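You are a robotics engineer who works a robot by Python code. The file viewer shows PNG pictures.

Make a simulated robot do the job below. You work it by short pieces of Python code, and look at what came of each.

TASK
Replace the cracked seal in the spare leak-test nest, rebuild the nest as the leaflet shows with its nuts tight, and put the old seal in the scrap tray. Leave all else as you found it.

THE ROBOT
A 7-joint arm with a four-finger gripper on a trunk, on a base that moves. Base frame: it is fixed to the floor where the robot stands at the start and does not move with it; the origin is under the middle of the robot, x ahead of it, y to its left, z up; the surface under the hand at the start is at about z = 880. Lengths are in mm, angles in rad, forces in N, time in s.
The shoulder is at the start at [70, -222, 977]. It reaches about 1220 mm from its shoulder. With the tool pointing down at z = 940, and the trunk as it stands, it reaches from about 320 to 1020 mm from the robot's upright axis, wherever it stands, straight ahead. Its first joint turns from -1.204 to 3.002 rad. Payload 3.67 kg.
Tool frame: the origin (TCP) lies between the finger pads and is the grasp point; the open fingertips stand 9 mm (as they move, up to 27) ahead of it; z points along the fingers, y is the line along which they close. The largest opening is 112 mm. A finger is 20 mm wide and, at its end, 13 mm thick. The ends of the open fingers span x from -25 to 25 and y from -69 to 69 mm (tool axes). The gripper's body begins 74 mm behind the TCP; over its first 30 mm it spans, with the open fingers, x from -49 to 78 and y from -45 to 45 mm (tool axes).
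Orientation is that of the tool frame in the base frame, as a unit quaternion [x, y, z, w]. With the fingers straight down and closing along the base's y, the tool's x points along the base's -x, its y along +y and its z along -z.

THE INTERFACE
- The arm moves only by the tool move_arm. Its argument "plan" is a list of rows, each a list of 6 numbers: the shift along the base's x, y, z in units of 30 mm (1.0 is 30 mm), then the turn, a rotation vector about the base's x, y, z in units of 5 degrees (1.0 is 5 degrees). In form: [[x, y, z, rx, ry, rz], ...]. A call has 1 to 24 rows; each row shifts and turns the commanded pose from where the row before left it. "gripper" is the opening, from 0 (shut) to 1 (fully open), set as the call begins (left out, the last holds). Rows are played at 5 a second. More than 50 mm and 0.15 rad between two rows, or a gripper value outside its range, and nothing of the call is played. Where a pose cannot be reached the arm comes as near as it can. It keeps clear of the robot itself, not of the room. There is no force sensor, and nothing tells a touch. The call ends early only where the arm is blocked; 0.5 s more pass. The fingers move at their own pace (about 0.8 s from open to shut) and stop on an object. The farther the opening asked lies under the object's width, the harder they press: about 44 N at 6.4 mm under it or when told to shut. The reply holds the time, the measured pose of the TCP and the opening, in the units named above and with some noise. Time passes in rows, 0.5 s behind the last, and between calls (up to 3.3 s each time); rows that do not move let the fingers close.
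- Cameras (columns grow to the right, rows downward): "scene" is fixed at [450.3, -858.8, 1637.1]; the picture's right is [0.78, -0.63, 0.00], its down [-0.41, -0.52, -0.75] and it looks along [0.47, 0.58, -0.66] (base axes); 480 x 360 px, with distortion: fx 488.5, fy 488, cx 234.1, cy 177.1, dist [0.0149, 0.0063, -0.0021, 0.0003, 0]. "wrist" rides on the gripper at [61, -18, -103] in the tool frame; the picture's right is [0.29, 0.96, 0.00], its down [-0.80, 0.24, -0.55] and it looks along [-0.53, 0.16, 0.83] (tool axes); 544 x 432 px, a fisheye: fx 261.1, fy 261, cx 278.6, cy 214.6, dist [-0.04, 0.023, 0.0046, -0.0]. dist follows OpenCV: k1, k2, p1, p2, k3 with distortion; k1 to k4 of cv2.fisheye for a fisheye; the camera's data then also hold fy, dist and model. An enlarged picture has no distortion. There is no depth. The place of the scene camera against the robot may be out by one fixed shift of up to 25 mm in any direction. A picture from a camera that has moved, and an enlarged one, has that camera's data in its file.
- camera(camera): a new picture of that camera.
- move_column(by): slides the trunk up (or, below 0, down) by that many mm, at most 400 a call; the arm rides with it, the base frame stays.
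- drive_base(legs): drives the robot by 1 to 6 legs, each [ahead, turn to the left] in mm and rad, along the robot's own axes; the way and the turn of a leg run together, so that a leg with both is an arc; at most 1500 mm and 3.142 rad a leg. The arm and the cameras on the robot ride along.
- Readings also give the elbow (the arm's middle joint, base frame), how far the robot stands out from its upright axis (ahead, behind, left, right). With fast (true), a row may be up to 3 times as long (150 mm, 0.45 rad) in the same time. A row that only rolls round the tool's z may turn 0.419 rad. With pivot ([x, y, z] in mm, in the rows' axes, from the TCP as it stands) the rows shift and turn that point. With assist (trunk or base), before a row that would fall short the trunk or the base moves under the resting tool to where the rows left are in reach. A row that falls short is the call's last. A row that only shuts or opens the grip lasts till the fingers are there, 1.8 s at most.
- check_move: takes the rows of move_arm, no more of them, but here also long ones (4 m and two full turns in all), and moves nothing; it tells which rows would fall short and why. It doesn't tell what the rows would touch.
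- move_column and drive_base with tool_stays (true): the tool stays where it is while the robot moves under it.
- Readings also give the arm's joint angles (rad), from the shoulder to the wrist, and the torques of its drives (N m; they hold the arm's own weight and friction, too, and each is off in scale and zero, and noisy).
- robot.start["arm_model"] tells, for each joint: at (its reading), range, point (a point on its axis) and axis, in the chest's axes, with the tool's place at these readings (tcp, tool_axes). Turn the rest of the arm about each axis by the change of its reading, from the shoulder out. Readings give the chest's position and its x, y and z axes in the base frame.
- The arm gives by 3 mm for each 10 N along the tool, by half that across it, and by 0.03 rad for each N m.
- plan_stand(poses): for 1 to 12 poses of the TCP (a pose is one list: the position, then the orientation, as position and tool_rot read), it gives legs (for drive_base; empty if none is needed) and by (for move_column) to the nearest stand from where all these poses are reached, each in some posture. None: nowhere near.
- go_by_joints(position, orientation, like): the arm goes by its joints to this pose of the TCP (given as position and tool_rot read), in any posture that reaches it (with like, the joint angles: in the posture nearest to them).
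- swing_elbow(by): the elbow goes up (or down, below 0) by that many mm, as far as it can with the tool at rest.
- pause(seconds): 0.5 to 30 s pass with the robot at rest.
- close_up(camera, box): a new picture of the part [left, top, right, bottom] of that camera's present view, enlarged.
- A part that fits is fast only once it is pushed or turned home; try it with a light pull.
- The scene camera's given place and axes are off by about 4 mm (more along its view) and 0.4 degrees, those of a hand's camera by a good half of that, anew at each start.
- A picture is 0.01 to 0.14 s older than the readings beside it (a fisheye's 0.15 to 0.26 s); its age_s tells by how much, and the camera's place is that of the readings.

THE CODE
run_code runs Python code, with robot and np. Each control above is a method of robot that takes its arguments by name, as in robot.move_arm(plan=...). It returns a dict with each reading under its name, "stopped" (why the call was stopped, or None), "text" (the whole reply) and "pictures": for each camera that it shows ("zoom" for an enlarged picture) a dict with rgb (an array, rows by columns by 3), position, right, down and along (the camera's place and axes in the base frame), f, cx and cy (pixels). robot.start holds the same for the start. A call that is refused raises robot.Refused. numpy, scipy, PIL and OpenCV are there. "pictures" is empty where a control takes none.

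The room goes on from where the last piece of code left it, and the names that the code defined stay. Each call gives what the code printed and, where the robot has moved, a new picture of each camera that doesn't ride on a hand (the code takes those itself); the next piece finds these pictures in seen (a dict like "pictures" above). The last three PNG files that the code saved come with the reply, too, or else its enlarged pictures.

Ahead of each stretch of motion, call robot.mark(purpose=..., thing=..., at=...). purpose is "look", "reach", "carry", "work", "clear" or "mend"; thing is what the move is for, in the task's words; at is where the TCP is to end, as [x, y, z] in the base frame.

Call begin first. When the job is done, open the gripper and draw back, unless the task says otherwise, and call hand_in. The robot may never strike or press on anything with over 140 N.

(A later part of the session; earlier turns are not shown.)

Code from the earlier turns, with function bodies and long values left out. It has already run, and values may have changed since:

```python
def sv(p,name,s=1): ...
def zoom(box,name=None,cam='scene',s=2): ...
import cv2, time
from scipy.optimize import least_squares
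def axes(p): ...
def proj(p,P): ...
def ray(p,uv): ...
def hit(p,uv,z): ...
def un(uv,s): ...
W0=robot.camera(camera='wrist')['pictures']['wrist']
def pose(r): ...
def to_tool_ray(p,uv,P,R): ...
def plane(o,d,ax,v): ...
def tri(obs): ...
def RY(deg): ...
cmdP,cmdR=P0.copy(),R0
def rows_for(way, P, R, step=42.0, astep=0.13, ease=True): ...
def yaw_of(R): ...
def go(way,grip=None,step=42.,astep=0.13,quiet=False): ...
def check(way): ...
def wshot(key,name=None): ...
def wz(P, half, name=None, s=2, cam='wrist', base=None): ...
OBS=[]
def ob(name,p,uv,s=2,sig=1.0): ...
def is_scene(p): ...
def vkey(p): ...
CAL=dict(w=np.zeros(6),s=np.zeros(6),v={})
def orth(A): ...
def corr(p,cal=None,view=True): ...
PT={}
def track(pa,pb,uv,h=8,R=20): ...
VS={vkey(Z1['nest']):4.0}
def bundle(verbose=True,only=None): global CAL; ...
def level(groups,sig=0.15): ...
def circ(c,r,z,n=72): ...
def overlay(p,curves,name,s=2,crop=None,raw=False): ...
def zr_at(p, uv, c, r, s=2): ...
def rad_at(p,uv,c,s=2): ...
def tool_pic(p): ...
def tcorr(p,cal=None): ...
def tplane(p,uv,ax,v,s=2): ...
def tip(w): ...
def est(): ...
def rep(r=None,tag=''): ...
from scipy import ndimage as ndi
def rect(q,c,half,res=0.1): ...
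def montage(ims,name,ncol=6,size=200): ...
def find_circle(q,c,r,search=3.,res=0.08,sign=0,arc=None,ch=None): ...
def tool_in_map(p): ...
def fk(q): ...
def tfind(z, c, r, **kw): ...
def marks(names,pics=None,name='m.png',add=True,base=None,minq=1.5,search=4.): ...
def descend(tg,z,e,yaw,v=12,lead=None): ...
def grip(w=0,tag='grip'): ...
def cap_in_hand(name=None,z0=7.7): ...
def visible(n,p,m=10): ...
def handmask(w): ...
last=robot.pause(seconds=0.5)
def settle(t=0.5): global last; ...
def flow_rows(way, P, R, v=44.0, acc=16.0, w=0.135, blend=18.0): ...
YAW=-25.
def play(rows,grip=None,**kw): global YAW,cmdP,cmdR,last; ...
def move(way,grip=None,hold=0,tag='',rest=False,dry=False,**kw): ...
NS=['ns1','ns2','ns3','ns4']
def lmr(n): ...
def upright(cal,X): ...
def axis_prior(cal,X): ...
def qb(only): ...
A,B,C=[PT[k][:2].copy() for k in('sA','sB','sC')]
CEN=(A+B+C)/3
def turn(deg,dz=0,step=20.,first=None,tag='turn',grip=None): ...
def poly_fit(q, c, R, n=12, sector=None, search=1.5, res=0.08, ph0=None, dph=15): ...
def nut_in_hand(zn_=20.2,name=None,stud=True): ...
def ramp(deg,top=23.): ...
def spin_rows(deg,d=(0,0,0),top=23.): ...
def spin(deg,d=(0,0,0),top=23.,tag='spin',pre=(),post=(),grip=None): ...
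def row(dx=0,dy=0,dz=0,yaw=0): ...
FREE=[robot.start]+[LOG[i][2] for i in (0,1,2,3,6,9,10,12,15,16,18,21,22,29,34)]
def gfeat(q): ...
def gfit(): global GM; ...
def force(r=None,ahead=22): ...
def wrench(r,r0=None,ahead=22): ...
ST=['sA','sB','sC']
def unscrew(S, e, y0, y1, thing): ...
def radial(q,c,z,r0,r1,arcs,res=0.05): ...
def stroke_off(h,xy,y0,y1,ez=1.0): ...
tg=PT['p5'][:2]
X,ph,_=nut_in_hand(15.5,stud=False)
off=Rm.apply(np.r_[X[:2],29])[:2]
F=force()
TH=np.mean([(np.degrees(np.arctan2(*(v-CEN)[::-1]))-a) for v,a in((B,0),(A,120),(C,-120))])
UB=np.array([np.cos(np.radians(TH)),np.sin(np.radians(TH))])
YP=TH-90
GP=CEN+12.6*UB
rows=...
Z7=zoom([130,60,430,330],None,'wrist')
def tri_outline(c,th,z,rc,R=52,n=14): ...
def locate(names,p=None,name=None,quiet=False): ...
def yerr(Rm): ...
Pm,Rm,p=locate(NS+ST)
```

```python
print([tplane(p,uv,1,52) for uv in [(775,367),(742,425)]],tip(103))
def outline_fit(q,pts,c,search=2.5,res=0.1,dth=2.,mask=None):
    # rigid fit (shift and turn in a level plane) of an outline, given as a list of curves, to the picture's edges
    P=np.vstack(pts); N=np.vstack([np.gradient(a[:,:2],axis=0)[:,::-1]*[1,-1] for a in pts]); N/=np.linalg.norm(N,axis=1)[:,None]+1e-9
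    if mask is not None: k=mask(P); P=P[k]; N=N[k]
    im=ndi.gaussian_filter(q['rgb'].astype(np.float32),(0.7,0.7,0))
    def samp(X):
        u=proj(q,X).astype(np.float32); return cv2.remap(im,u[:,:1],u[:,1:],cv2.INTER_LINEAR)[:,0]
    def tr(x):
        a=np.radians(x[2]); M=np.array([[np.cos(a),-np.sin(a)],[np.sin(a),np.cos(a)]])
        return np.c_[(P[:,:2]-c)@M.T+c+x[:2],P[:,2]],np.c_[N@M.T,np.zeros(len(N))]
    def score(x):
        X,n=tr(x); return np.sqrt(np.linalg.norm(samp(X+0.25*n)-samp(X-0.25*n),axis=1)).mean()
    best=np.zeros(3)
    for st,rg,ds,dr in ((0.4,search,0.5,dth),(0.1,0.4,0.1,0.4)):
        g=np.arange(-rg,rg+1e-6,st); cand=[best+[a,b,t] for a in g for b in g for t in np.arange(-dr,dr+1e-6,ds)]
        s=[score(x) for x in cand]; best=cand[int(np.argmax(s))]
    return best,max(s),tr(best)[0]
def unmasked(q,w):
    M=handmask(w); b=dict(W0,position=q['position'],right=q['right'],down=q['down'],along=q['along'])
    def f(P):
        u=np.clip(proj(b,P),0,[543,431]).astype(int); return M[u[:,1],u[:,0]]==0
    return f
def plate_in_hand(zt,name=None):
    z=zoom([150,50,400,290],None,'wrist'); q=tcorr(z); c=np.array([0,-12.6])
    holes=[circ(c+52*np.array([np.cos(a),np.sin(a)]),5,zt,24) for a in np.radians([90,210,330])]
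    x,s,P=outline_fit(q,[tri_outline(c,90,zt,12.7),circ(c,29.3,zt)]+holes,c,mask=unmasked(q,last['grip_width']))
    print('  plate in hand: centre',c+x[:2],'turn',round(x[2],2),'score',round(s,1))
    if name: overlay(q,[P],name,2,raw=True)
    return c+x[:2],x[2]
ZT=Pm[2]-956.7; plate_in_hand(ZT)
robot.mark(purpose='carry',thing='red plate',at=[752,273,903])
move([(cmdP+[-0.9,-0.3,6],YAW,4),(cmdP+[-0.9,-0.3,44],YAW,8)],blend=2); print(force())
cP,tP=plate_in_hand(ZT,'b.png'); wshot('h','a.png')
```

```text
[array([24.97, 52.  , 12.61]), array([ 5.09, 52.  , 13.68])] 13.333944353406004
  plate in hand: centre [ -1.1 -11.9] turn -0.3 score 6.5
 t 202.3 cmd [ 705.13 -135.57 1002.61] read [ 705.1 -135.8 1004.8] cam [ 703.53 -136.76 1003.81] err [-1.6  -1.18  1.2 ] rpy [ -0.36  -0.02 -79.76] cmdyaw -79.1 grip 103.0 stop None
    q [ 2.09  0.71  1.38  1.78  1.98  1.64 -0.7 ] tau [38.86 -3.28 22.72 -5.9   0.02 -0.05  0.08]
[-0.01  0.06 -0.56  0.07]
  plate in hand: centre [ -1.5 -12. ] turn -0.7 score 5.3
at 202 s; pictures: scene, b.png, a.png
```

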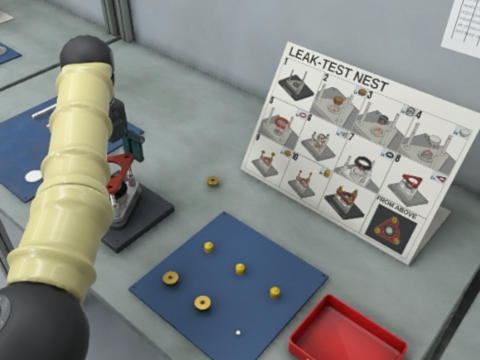

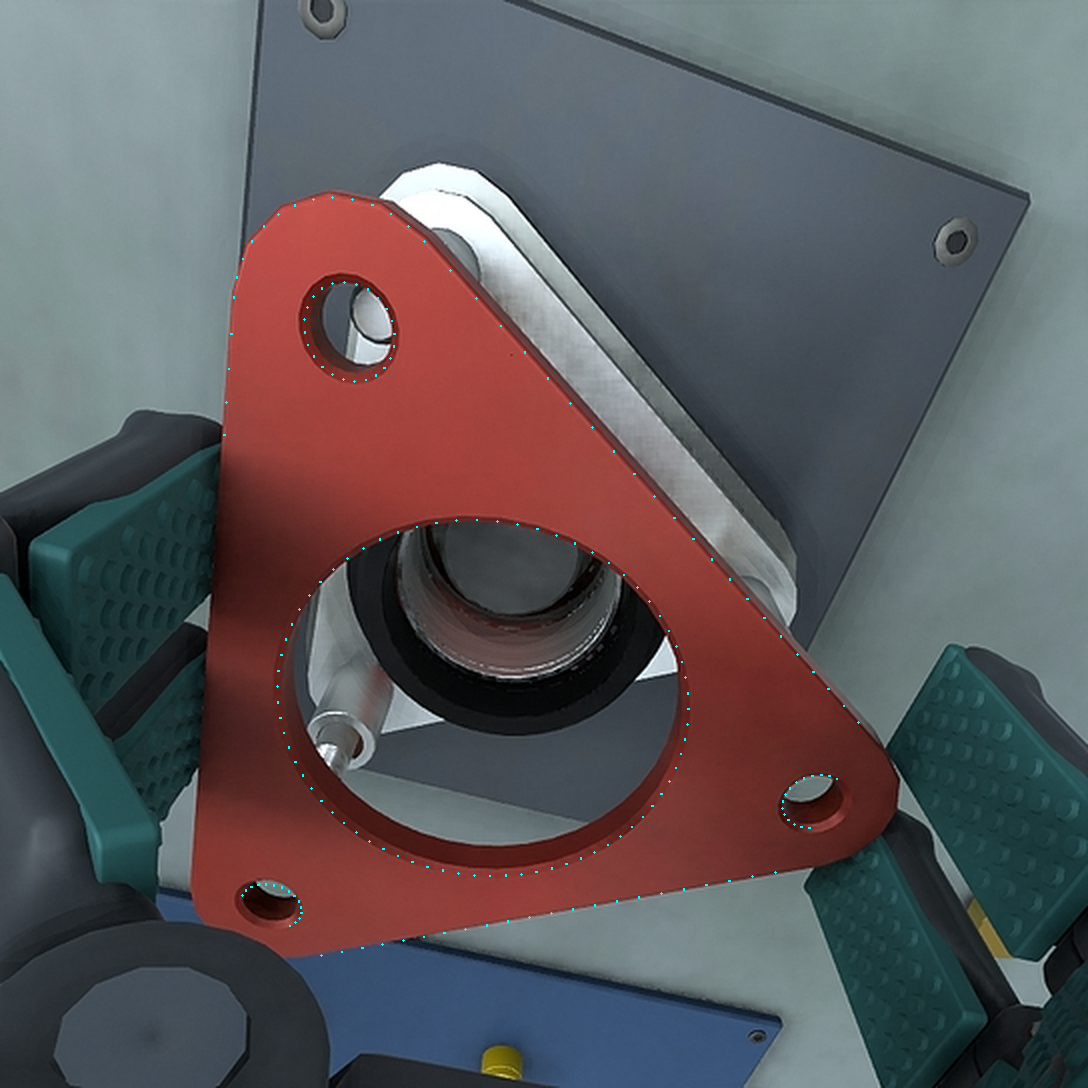

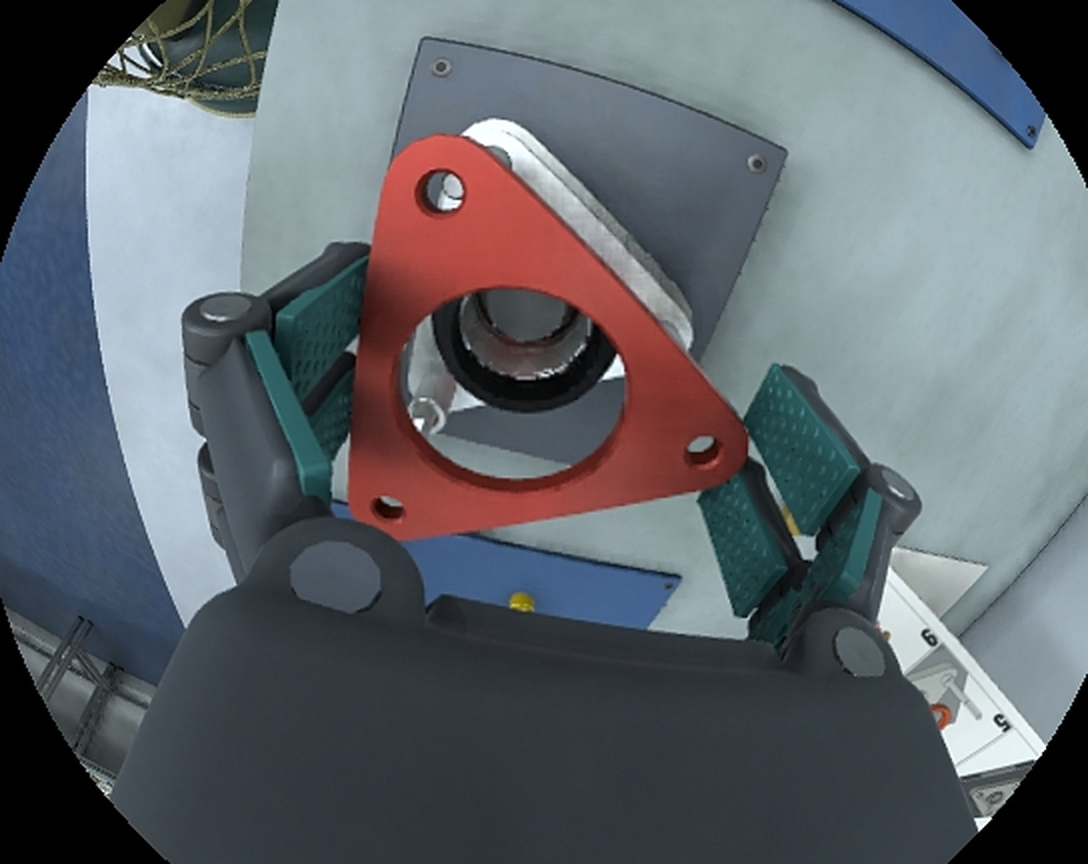

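```python
for n in ['b1a','b1b','b2a','b2b','d1','d2','small','ms_fl','ms_fr','ms_nr','ms_nl']: print(n,PT[n])
BC=np.mean([PT[n] for n in ['b1a','b1b','b2a','b2b']],0); print(BC)
tg=BC[:2]+12*UB
move([(cmdP+[0,15,22],YAW,25),(np.r_[tg+[-10,-90],990],YP),(np.r_[tg,960],YP),(np.r_[tg,925],YP,20)],blend=25,v=38,rest=True); FREE.append(last)
LM=['ms_fl','ms_fr','ms_nr','ms_nl']
Pm,Rm,p=locate(LM,name='m.png'); sv(p,'a.png',2)
z=zoom([120,30,430,310],None,'wrist')
def bar(a,b,z=None,hw=4):
    a=PT[a];b=PT[b]; t=(b-a)/np.linalg.norm(b-a); n=np.array([-t[1],t[0],0]); s=np.linspace(0,1,40)[:,None]
    return np.vstack([a+(b-a)*s+hw*n,a+(b-a)*s-hw*n])
overlay(z,[bar('b1a','b1b'),bar('b2a','b2b')],'b.png',2)
```

```text
b1a [686.15 296.09 894.6 ]
b1b [773.54 312.55 894.66]
b2a [698.73 229.37 894.6 ]
b2b [786.2  246.26 894.64]
d1 [698.21 147.19 888.38]
d2 [600.27  72.7  888.38]
small [829.7  100.93 890.07]
ms_fl [821.33 364.92 886.03]
ms_fr [876.64  76.45 886.04]
ms_nr [558.31  17.21 886.06]
ms_nl [505.09 304.66 885.71]
[736.16 271.07 894.62]
 t 206.4 cmd [747.95 273.28 925.  ] read [748.2 272.3 924.7] cam [745.34 271.16 925.32] err [-2.61 -2.12  0.32] rpy [ -0.16   0.12 -79.75] cmdyaw -79.4 grip 103.0 stop None
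    q [ 1.95 -0.03  1.37  1.24  2.    1.51 -0.52] tau [46.53  9.95 21.8  -6.4   0.01 -0.02  0.02]
  located [744.96 271.52 925.32] [ -0.2    0.11 -79.71] err [-2.99 -1.76  0.32] res {'ms_fl': 0.2, 'ms_nr': 0.4}
at 206 s; pictures: scene, m.png, a.png, b.png
```

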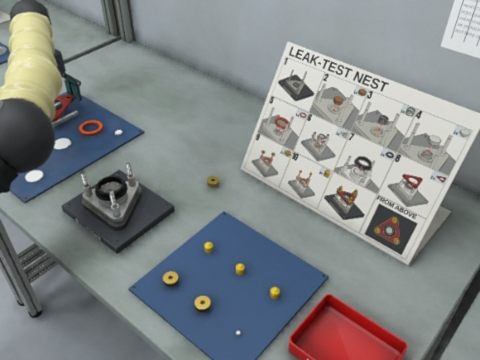

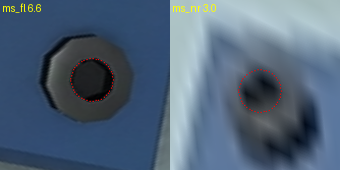

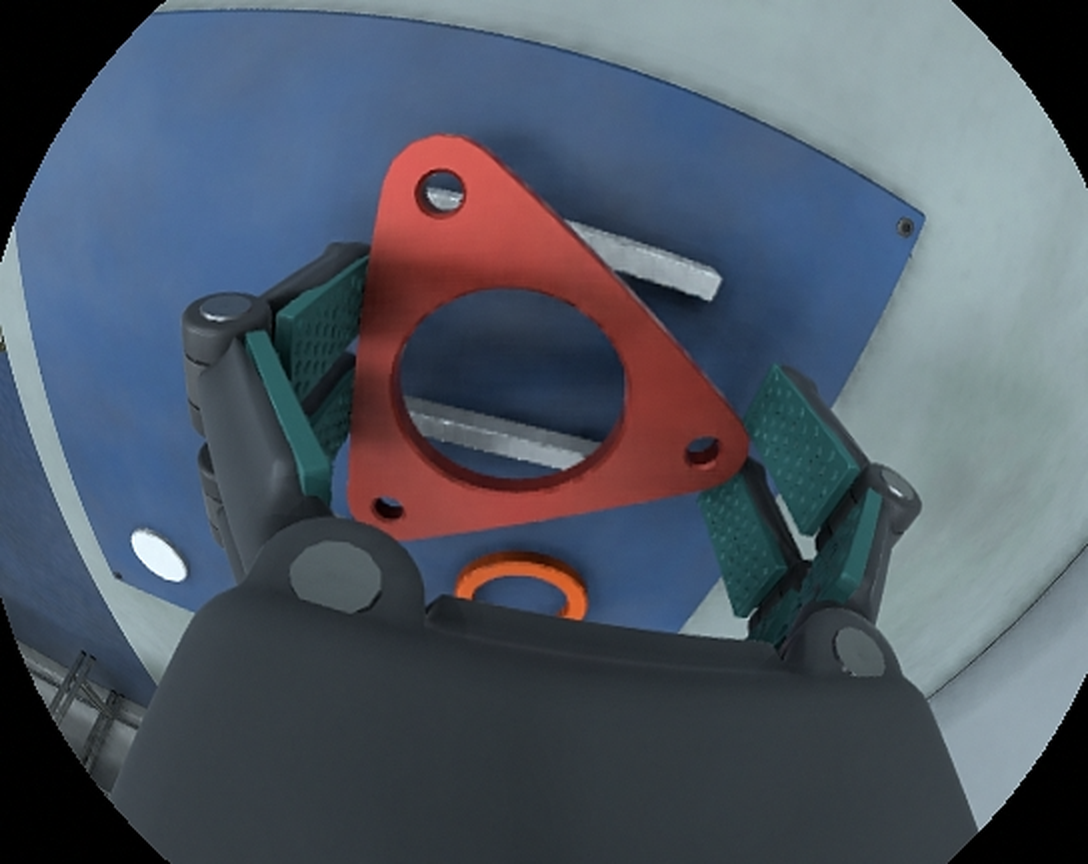

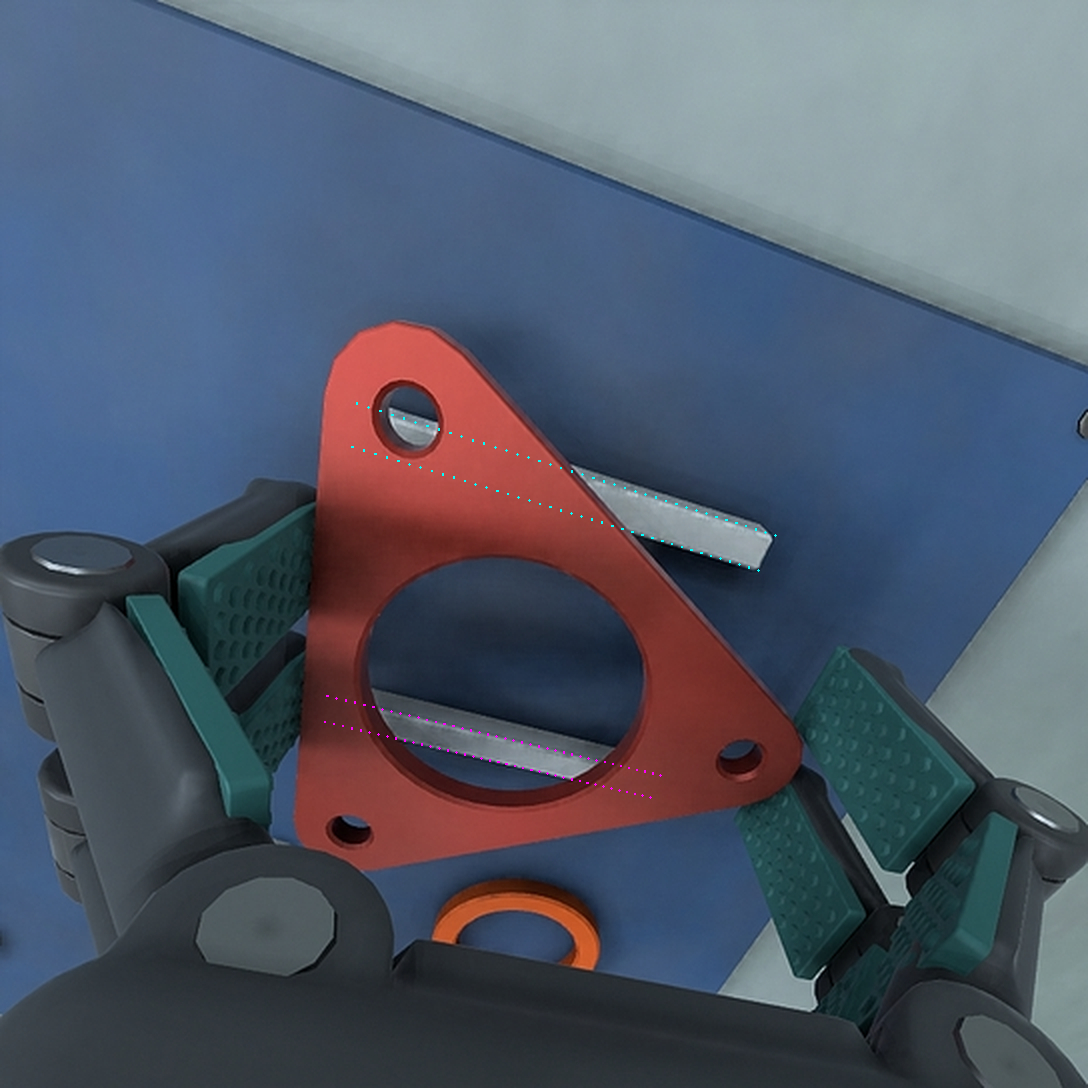

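```python
descend(tg,903.8,Pm-cmdP,YAW,v=8); print(force())
zs3=zoom([70,160,150,235],'a.png',s=2.5)
```

```text
t 207.2 cmd [750.94 275.04 903.48] read [750.7 274.9 905.8] cam [750.29 274.49 905.85] err [-0.65 -0.55  2.37] rpy [ -0.35   0.04 -79.7 ] cmdyaw -79.4 grip 103.0 stop None
    q [ 1.93 -0.04  1.36  1.24  1.99  1.49 -0.52] tau [44.52  9.35 19.83 -4.25 -0.16 -0.66  0.14]
[-1.07 -2.01  3.39  0.09]
at 207 s; pictures: scene, a.png
```

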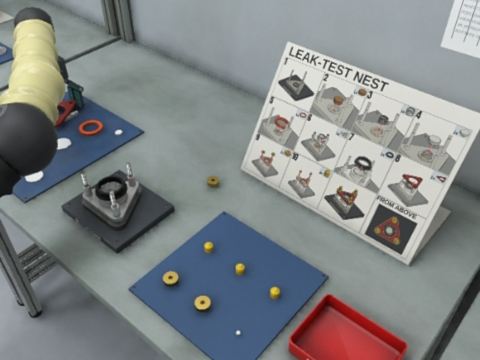

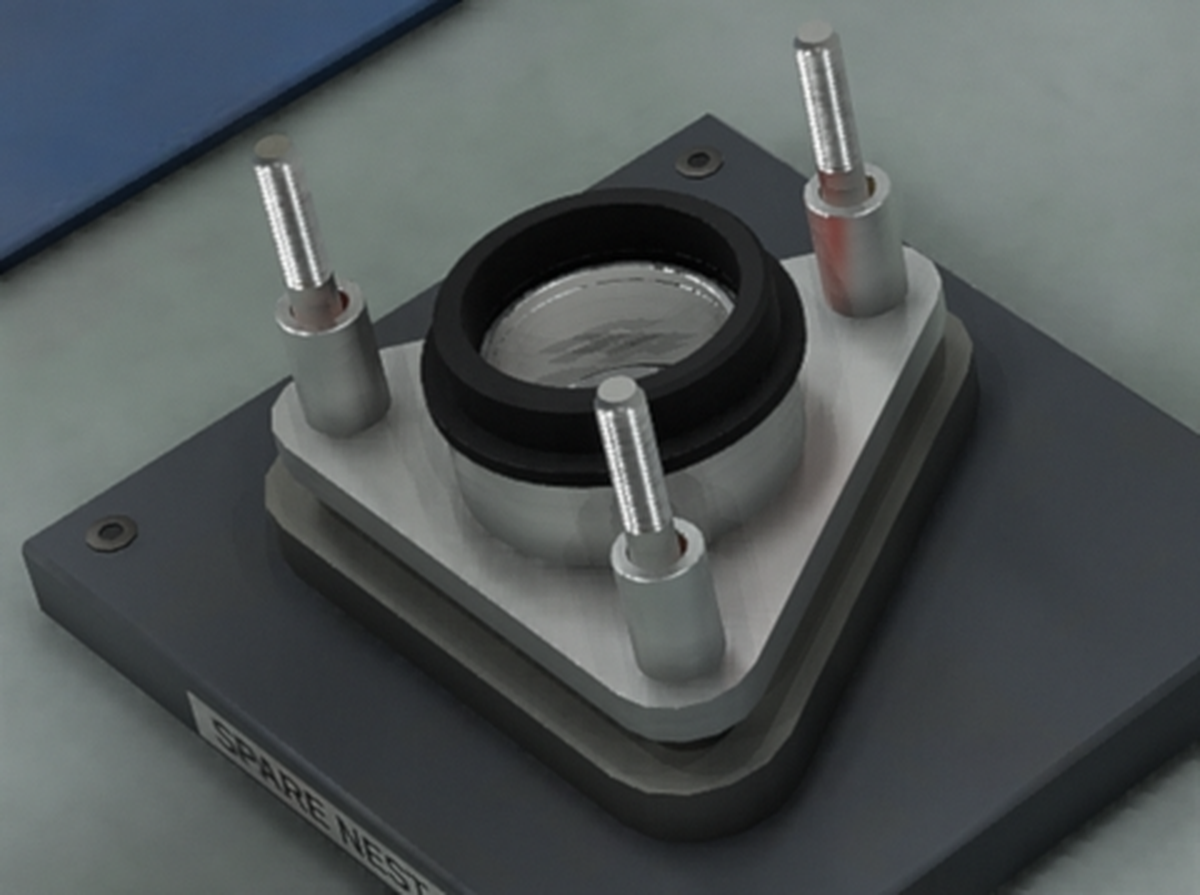

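```python
bad=[o for o in OBS if o[0] in PT and np.linalg.norm(proj(corr(o[1]),PT[o[0]])[0]-o[2])/o[3]>4]; OBS[:]=[o for o in OBS if not any(o is b for b in bad)]
s=2.5
print('flange r',rad_at(zs3,(421,365),CEN,s),rad_at(zs3,(805,320),CEN,s),'upper r',rad_at(zs3,(433,325),CEN,s),rad_at(zs3,(777,290),CEN,s),'tube r',rad_at(zs3,(460,480),CEN,s),rad_at(zs3,(804,430),CEN,s))
print('sleeve r',rad_at(zs3,(618,600),C,s),rad_at(zs3,(713,590),C,s),'top',zr_at(zs3,(664,584),C,7.5,s),'foot',zr_at(zs3,(683,680),C,7.5,s))
print('body top',zr_at(zs3,(680,710),C,14,s),'bot',zr_at(zs3,(686,742),C,14,s),'base top',zr_at(zs3,(692,796),C,17,s))
cv=[circ(CEN,22.3,958.5),circ(CEN,28,957.8),circ(CEN,28,950.5),circ(CEN,32.5,950.5),circ(CEN,32.5,947.5),circ(CEN,31,925),tri_outline(CEN,TH,925,14),circ(C,7.5,946),circ(A,7.5,946)]
overlay(zs3,cv,'a.png',3.2)
```

```text
flange r 30.17244055203436 32.86430901263853 upper r 26.708179649609665 29.27394765068219 tube r 28.703494859971393 29.08683892615885
sleeve r 7.421564878228916 7.666790591818874 top [948.01 933.73] foot [925.78 911.03]
body top [925.53 897.94] bot [917.96 890.13] base top [908.22 874.02]
at 207 s; pictures: a.png
```

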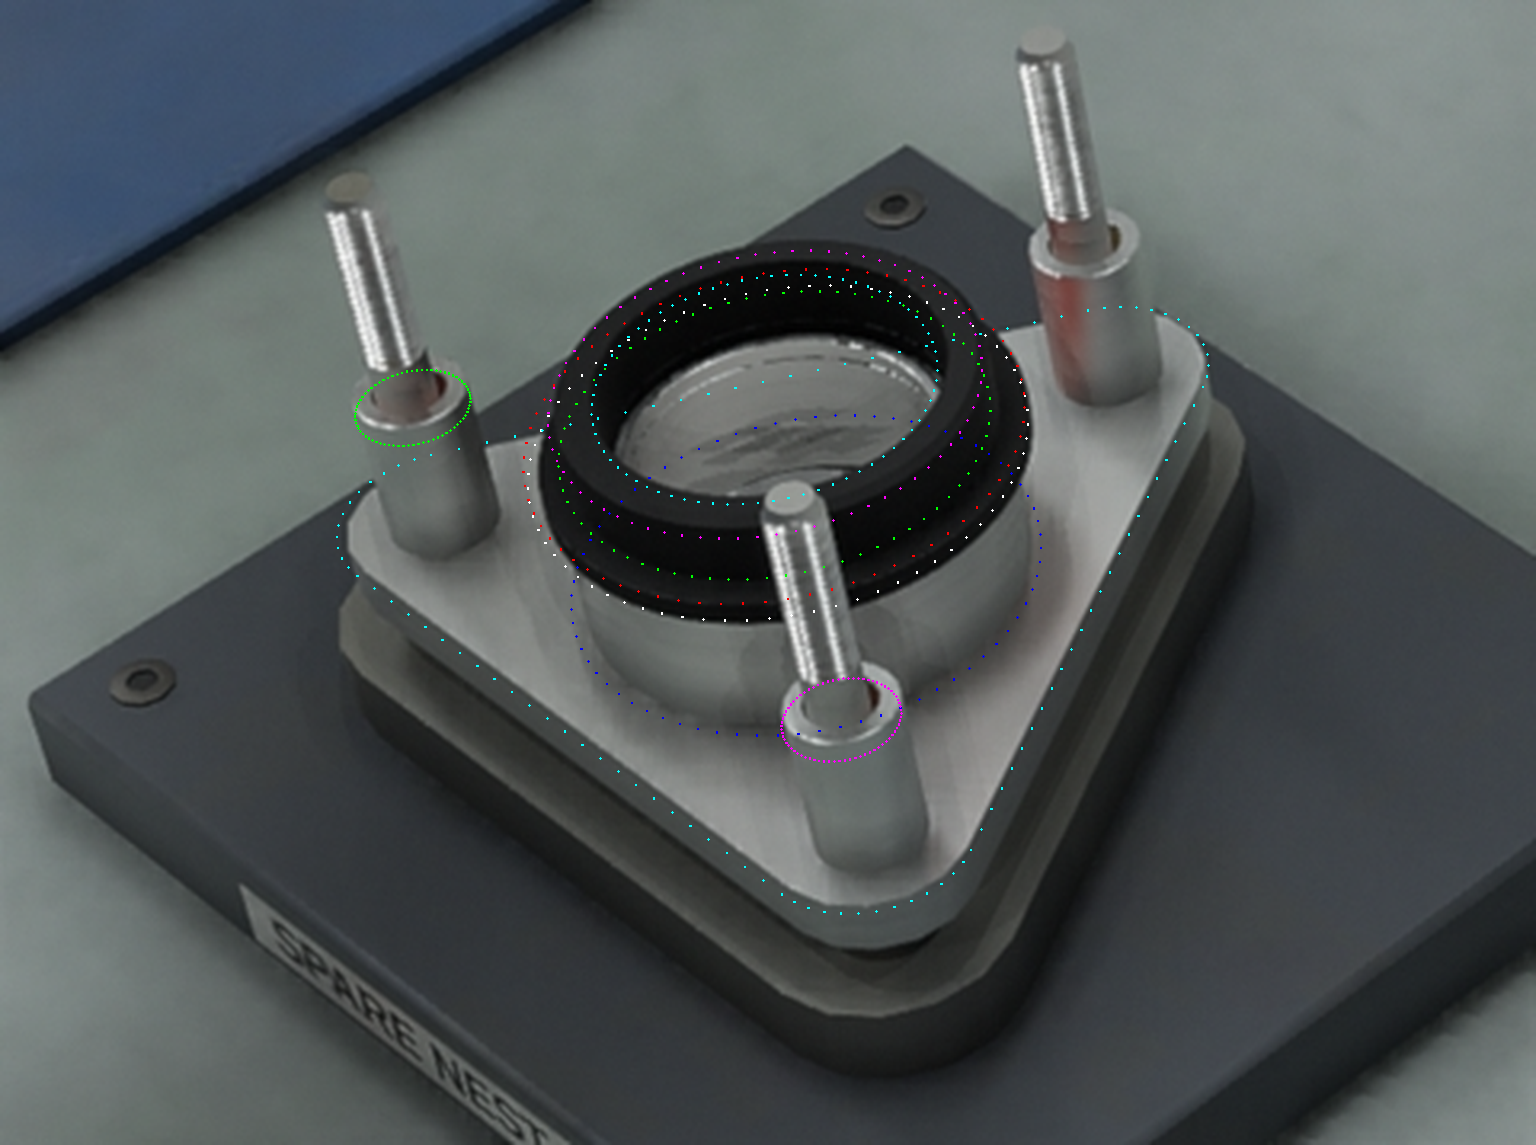

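```python
robot.mark(purpose='clear',thing='red plate',at=[*cmdP[:2],950])
play([row()],grip=112); Pm,Rm,p=locate(['ms_fl']); PLATE=(Pm.copy(),Rm,cmdP.copy(),YAW); print(plate_in_hand(ZT))
YR=TH; GR=CEN+12*UB
robot.mark(purpose='reach',thing='black ring',at=[*GR,976.5])
rows=flow_rows([(np.r_[cmdP[:2],960],YAW,25),(np.r_[cmdP[:2]+[-15,-110],1035],-50),(np.r_[GR+[1,0],1040],YR),(np.r_[GR+[1,0],1020],YR,20)],cmdP,cmdR,blend=25,w=0.148)
play(rows[:3]); play(rows[3:],grip=72); settle(); rep(); FREE.append(last)
Pm,Rm,p=locate(NS+ST+['ms_nr','rs_nl'],name=None); sv(p,'a.png',2)
Z8=wz(np.r_[CEN,955],90)
X,s_,v1=find_circle(corr(Z8),np.r_[CEN,959.3],22.3); X2,s2,v2=find_circle(corr(Z8),np.r_[CEN,949.8],31.5); print(X-np.r_[CEN,0],s_,X2-np.r_[CEN,0],s2)
montage([('in',v1*1.5),('fl',v2*1.5)],'b.png',2,600)
```

```text
located [747.68 275.24 903.07] [ -0.32  -0.1  -79.8 ] err [-3.27  0.21 -0.41] res {'ms_fl': 0.2}
  plate in hand: centre [ -2.6 -13.6] turn -0.5 score 4.2
(array([ -2.6, -13.6]), np.float64(-0.5000000000000001))
 t 212.4 cmd [ 704.28 -136.82 1020.  ] read [ 706.3 -138.6 1018.8] cam [ 705.75 -137.54 1019.02] err [ 1.48 -0.72 -0.98] rpy [-0.03  0.07 10.11] cmdyaw 10.6 grip 71.8 stop None
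    q [ 1.99  0.71  1.53  1.76  1.93  1.74 -2.24] tau [39.55 -1.99 22.53 -4.64 -0.05 -0.03  0.06]
  located [ 705.18 -137.14 1019.11] [-0.08  0.03 10.11] err [ 0.9  -0.32 -0.89] res {'ns1': 0.5, 'ns2': 1.5, 'sA': 0.6, 'sB': 0.7, 'sC': 1.5, 'ms_nr': 0.9}
[  0.98   1.14 959.3 ] 1.7262353665582306 [  0.5  -0.3 949.8] 2.8488839652808258
at 212 s; pictures: scene, a.png, b.png
```

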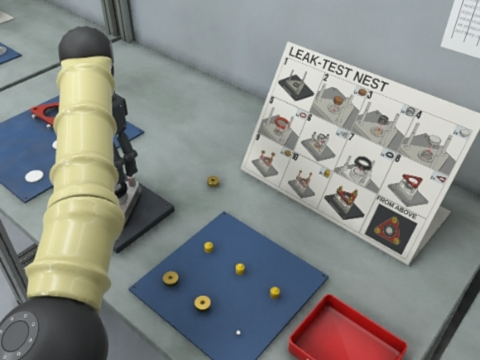

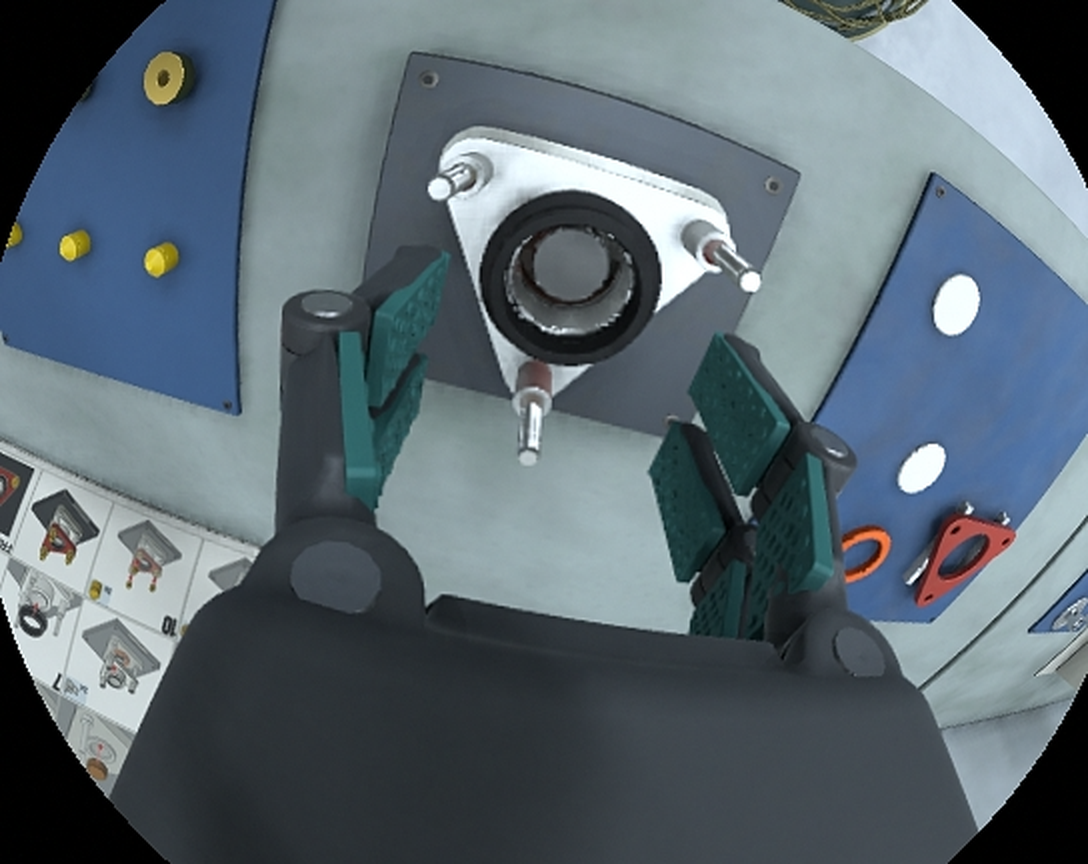

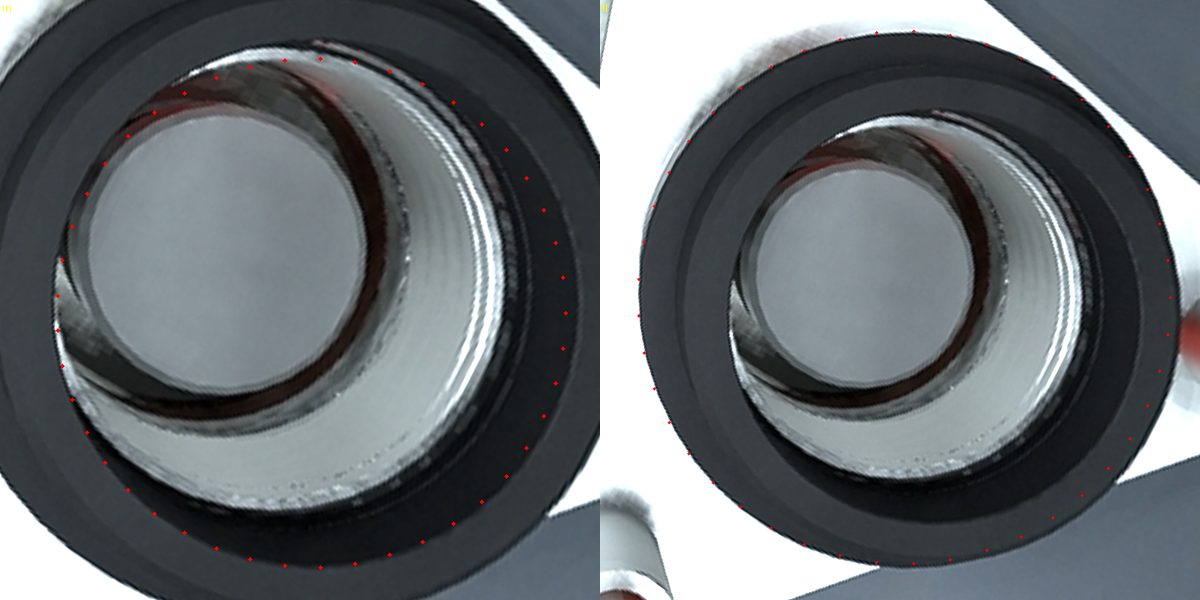

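```python
def best_circle(q,c,rs,**kw):
    o=[(find_circle(q,c,r,**kw),r) for r in rs]; (X,s,v),r=max(o,key=lambda a:a[0][1]); return X,r,s,v
for zz in (958.5,959.5):
    X,r_,s_,v=best_circle(corr(Z8),np.r_[CEN,zz],[22.6,22.8,23,23.2,23.4],res=0.12); print(X-np.r_[CEN,0],r_,s_)
    X2,r_,s_,v=best_circle(corr(zs3),np.r_[CEN,zz],[22.8,23,23.2],res=0.12); print('  scene',X2-np.r_[CEN,0],r_,s_)
descend(GR+[0.7,0],976.7,Pm-cmdP,YR-yerr(Rm),v=16); print(force())
grip(51.5); settle(); print(force())
Pm,Rm,p=locate(NS+ST+['ms_nr']); sv(p,'a.png',2)
def ring_in_hand(zt,name=None,c=(12,0)):
    z=zoom([190,80,390,280],None,'wrist'); X,r_,s_,v=best_circle(tcorr(z),np.r_[c,zt],[22.8,23,23.2],res=0.12,search=3.5)
    print('  ring in hand',X,r_,round(s_,1))
    if name: overlay(tcorr(z),[circ(X,r_,zt),circ(X,28,zt+1),circ(X,31.5,zt+9.5)],name,2,raw=True)
    return X
ZRG=Pm[2]-959; XR=ring_in_hand(ZRG,'b.png')
```

```text
[  1.6    0.52 958.5 ] 23.2 2.494697334780439
  scene [  1.6    1.84 958.5 ] 23.2 2.769676515816325
[  1.32   0.24 959.5 ] 23 2.4698223610522017
  scene [  1.08   0.6  959.5 ] 23 2.5762341057005593
 t 213.5 cmd [ 703.07 -136.49  977.59] read [ 704.5 -137.3  979.5] cam [ 702.52 -137.16  978.31] err [-0.55 -0.66  0.72] rpy [-0.04 -0.02 10.7 ] cmdyaw 11.1 grip 71.8 stop None
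    q [ 1.96  0.73  1.51  1.81  1.9   1.69 -2.24] tau [40.26 -2.95 23.44 -3.68  0.01 -0.09  0.04]
[ 0.17 -0.34 -1.04  0.01]
grip width 54.6 wrench [ 0.25 -0.42  1.02 -0.02]
[-1.14 -0.78  1.6   0.11]
  located [ 702.44 -136.34  978.39] [-0.03  0.05 10.66] err [-0.64  0.16  0.8 ] res {'ns1': 0.5, 'ns2': 1.1, 'sA': 0.3, 'sB': 0.4, 'sC': 1.5, 'ms_nr': 0.9}
  ring in hand [ 9.7   0.1  19.39] 23 2.4
at 215 s; pictures: scene, a.png, b.png
```

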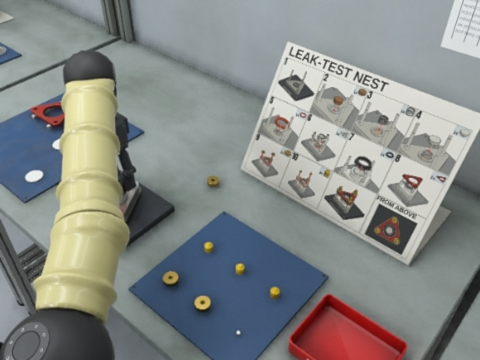

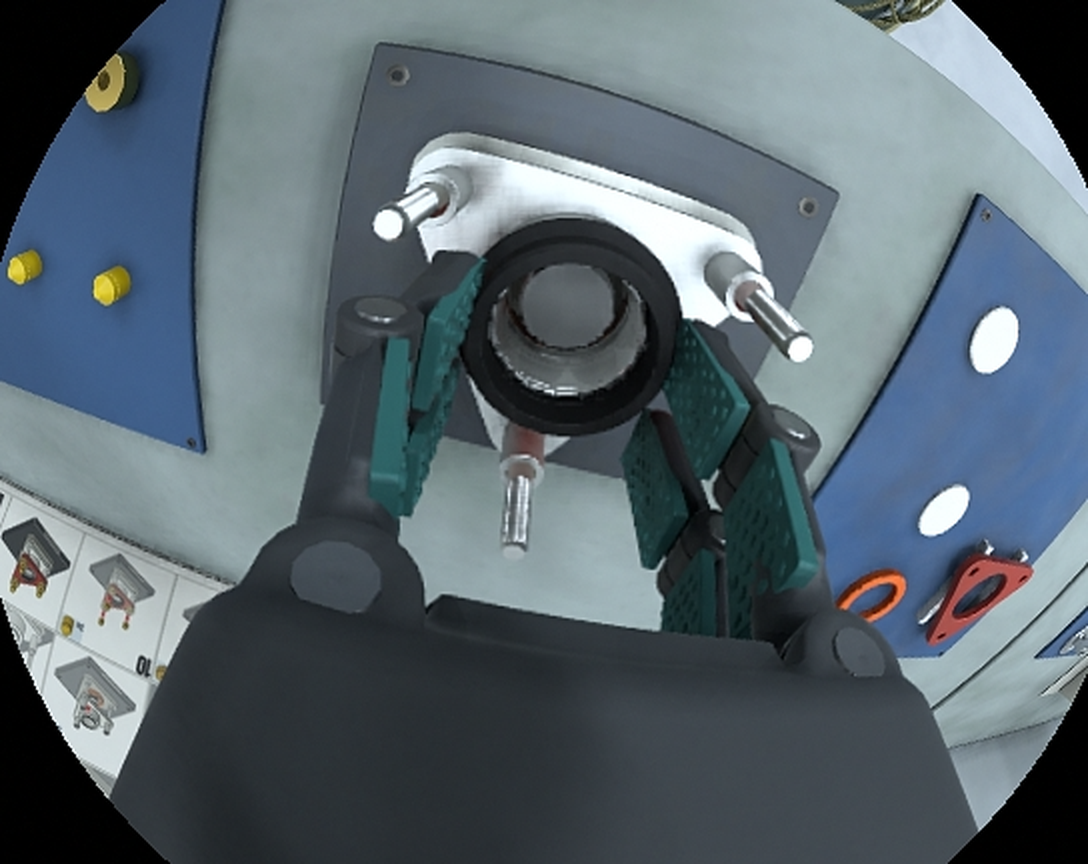

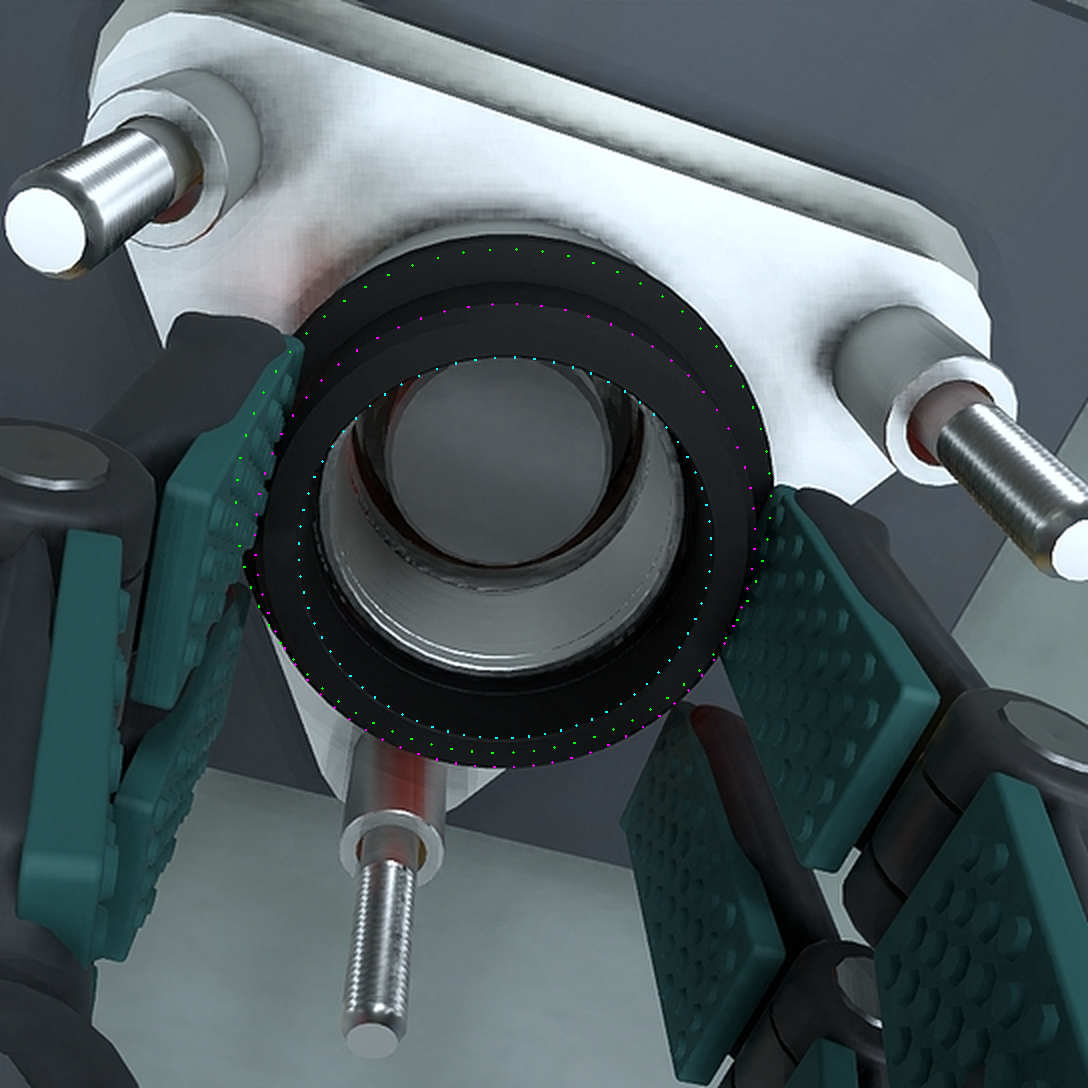

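```python
robot.mark(purpose='carry',thing='black ring',at=[*(PT['d1'][:2]+9.7*UB),917])
move([(cmdP+[0,0,10],YAW,3)]); print(force()); X=ring_in_hand(ZRG,'b.png'); zoom([80,150,160,230],'a.png')
```

```text
t 216.0 cmd [ 703.07 -136.49  987.59] read [ 703.3 -137.5  988.2] cam [ 702.73 -137.43  988.72] err [-0.34 -0.94  1.13] rpy [-0.04 -0.03 10.72] cmdyaw 11.1 grip 54.6 stop None
    q [ 1.97  0.73  1.51  1.8   1.91  1.7  -2.24] tau [39.28 -3.25 23.15 -3.88  0.01 -0.04  0.14]
[ 0.27 -0.25 -0.1   0.11]
  ring in hand [ 9.7   0.1  19.39] 23 2.5
at 216 s; pictures: scene, b.png, a.png
```

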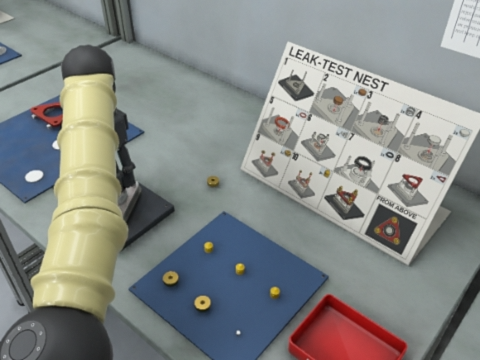

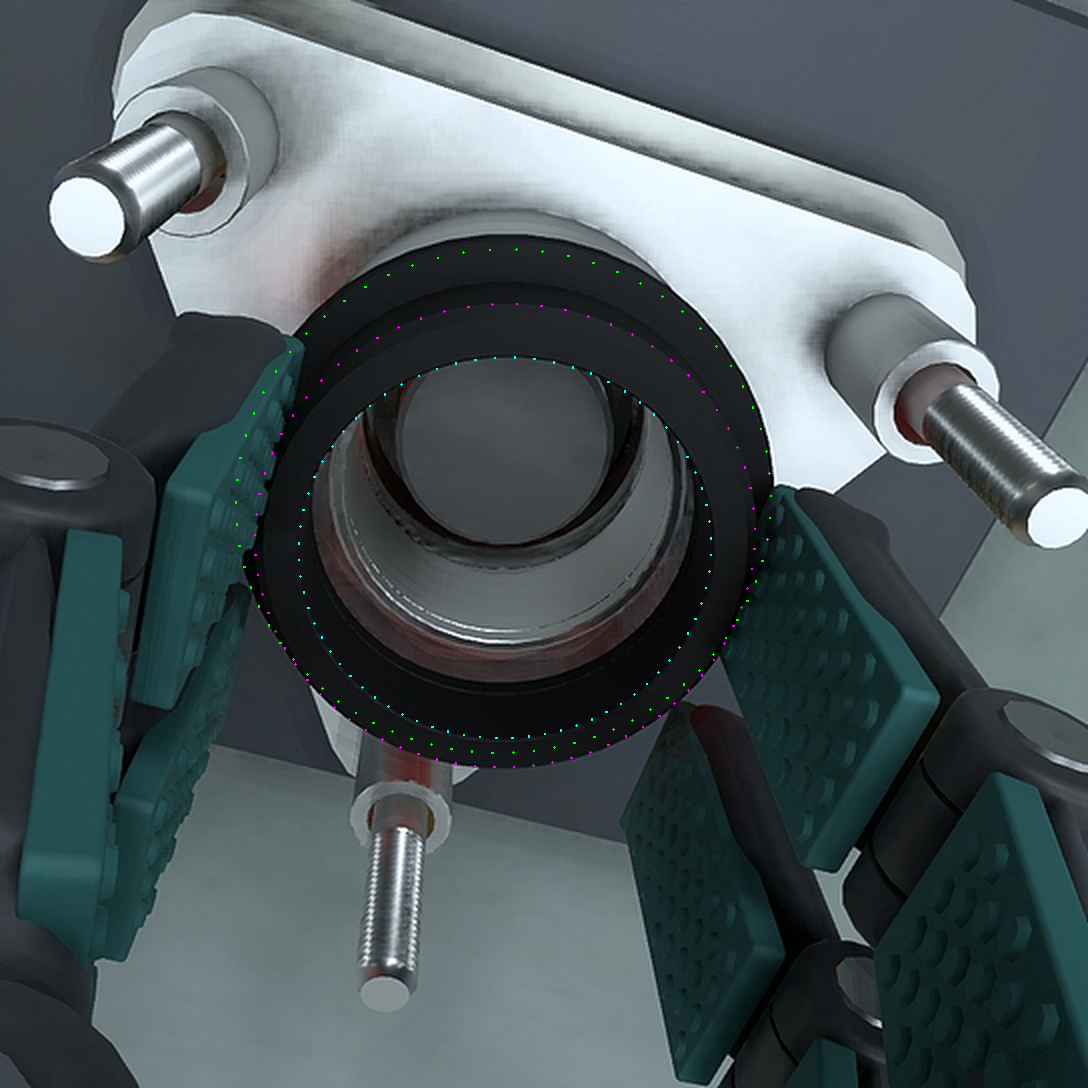

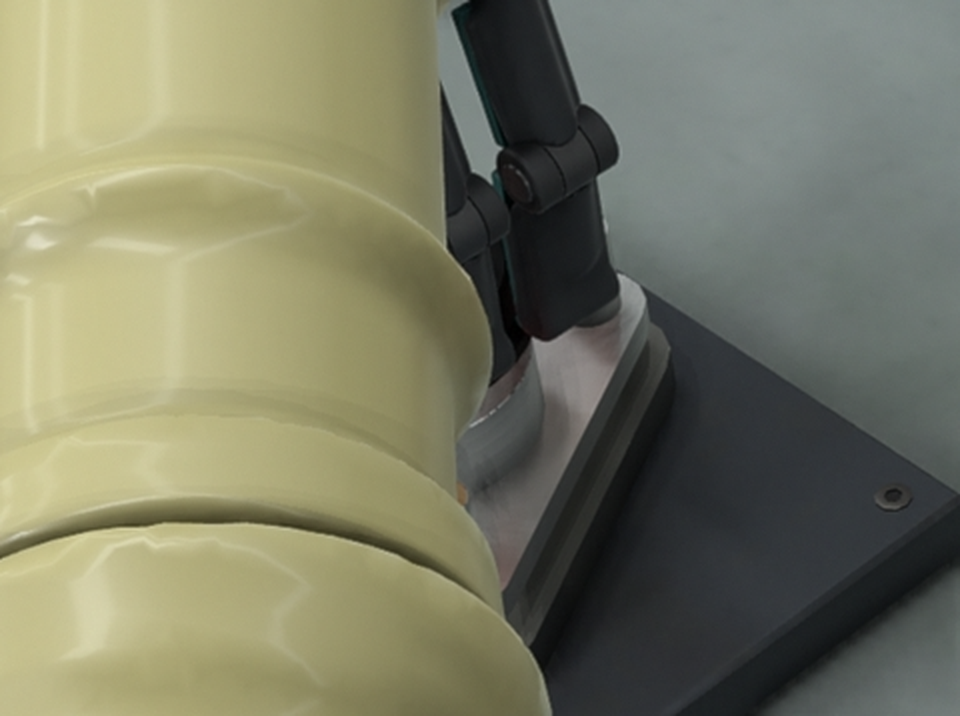

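```python
tg=PT['d1'][:2]+9.7*UB
move([(np.r_[cmdP[:2],1045],YAW,20),(np.r_[cmdP[:2]+[2,120],1030],YR),(np.r_[tg+[1.5,0],975],YR),(np.r_[tg+[1.5,0],936],YR,18)],blend=22,v=34,acc=10,rest=True); FREE.append(last)
Pm,Rm,p=locate(LM+['ns1','ns4'],name=None); sv(p,'a.png',2); X=ring_in_hand(ZRG)
zd=wz(PT['d2'],45); X2,r2,s2,v=best_circle(corr(zd),PT['d2']-[0,0,1],[21.4,21.6,21.8,22,22.2],res=0.12); print(X2-PT['d2'],r2,s2)
zd1=zoom([190,80,390,280],None,'wrist'); overlay(zd1,[circ(PT['d1'],21,PT['d1'][2])],'b.png',2)
zs4=zoom([70,160,150,235],'c.png',s=2.5)
```

```text
t 220.2 cmd [709.24 148.98 936.  ] read [708.7 149.8 936.8] cam [708.7  148.47 937.49] err [-0.55 -0.51  1.49] rpy [-0.03  0.1  10.13] cmdyaw 10.6 grip 54.6 stop None
    q [ 1.91  0.24  1.49  1.57  1.9   1.57 -2.  ] tau [44.82  5.63 23.19 -3.79 -0.08  0.01  0.12]
  located [708.57 148.97 936.92] [ 0.01  0.11 10.13] err [-0.68 -0.01  0.92] res {'ns4': 0.2}
  ring in hand [ 9.7  -0.02 19.39] 23 3.1
[-1.36 -2.2  -1.  ] 22.2 1.7012260794225327
at 220 s; pictures: scene, a.png, b.png, c.png
```

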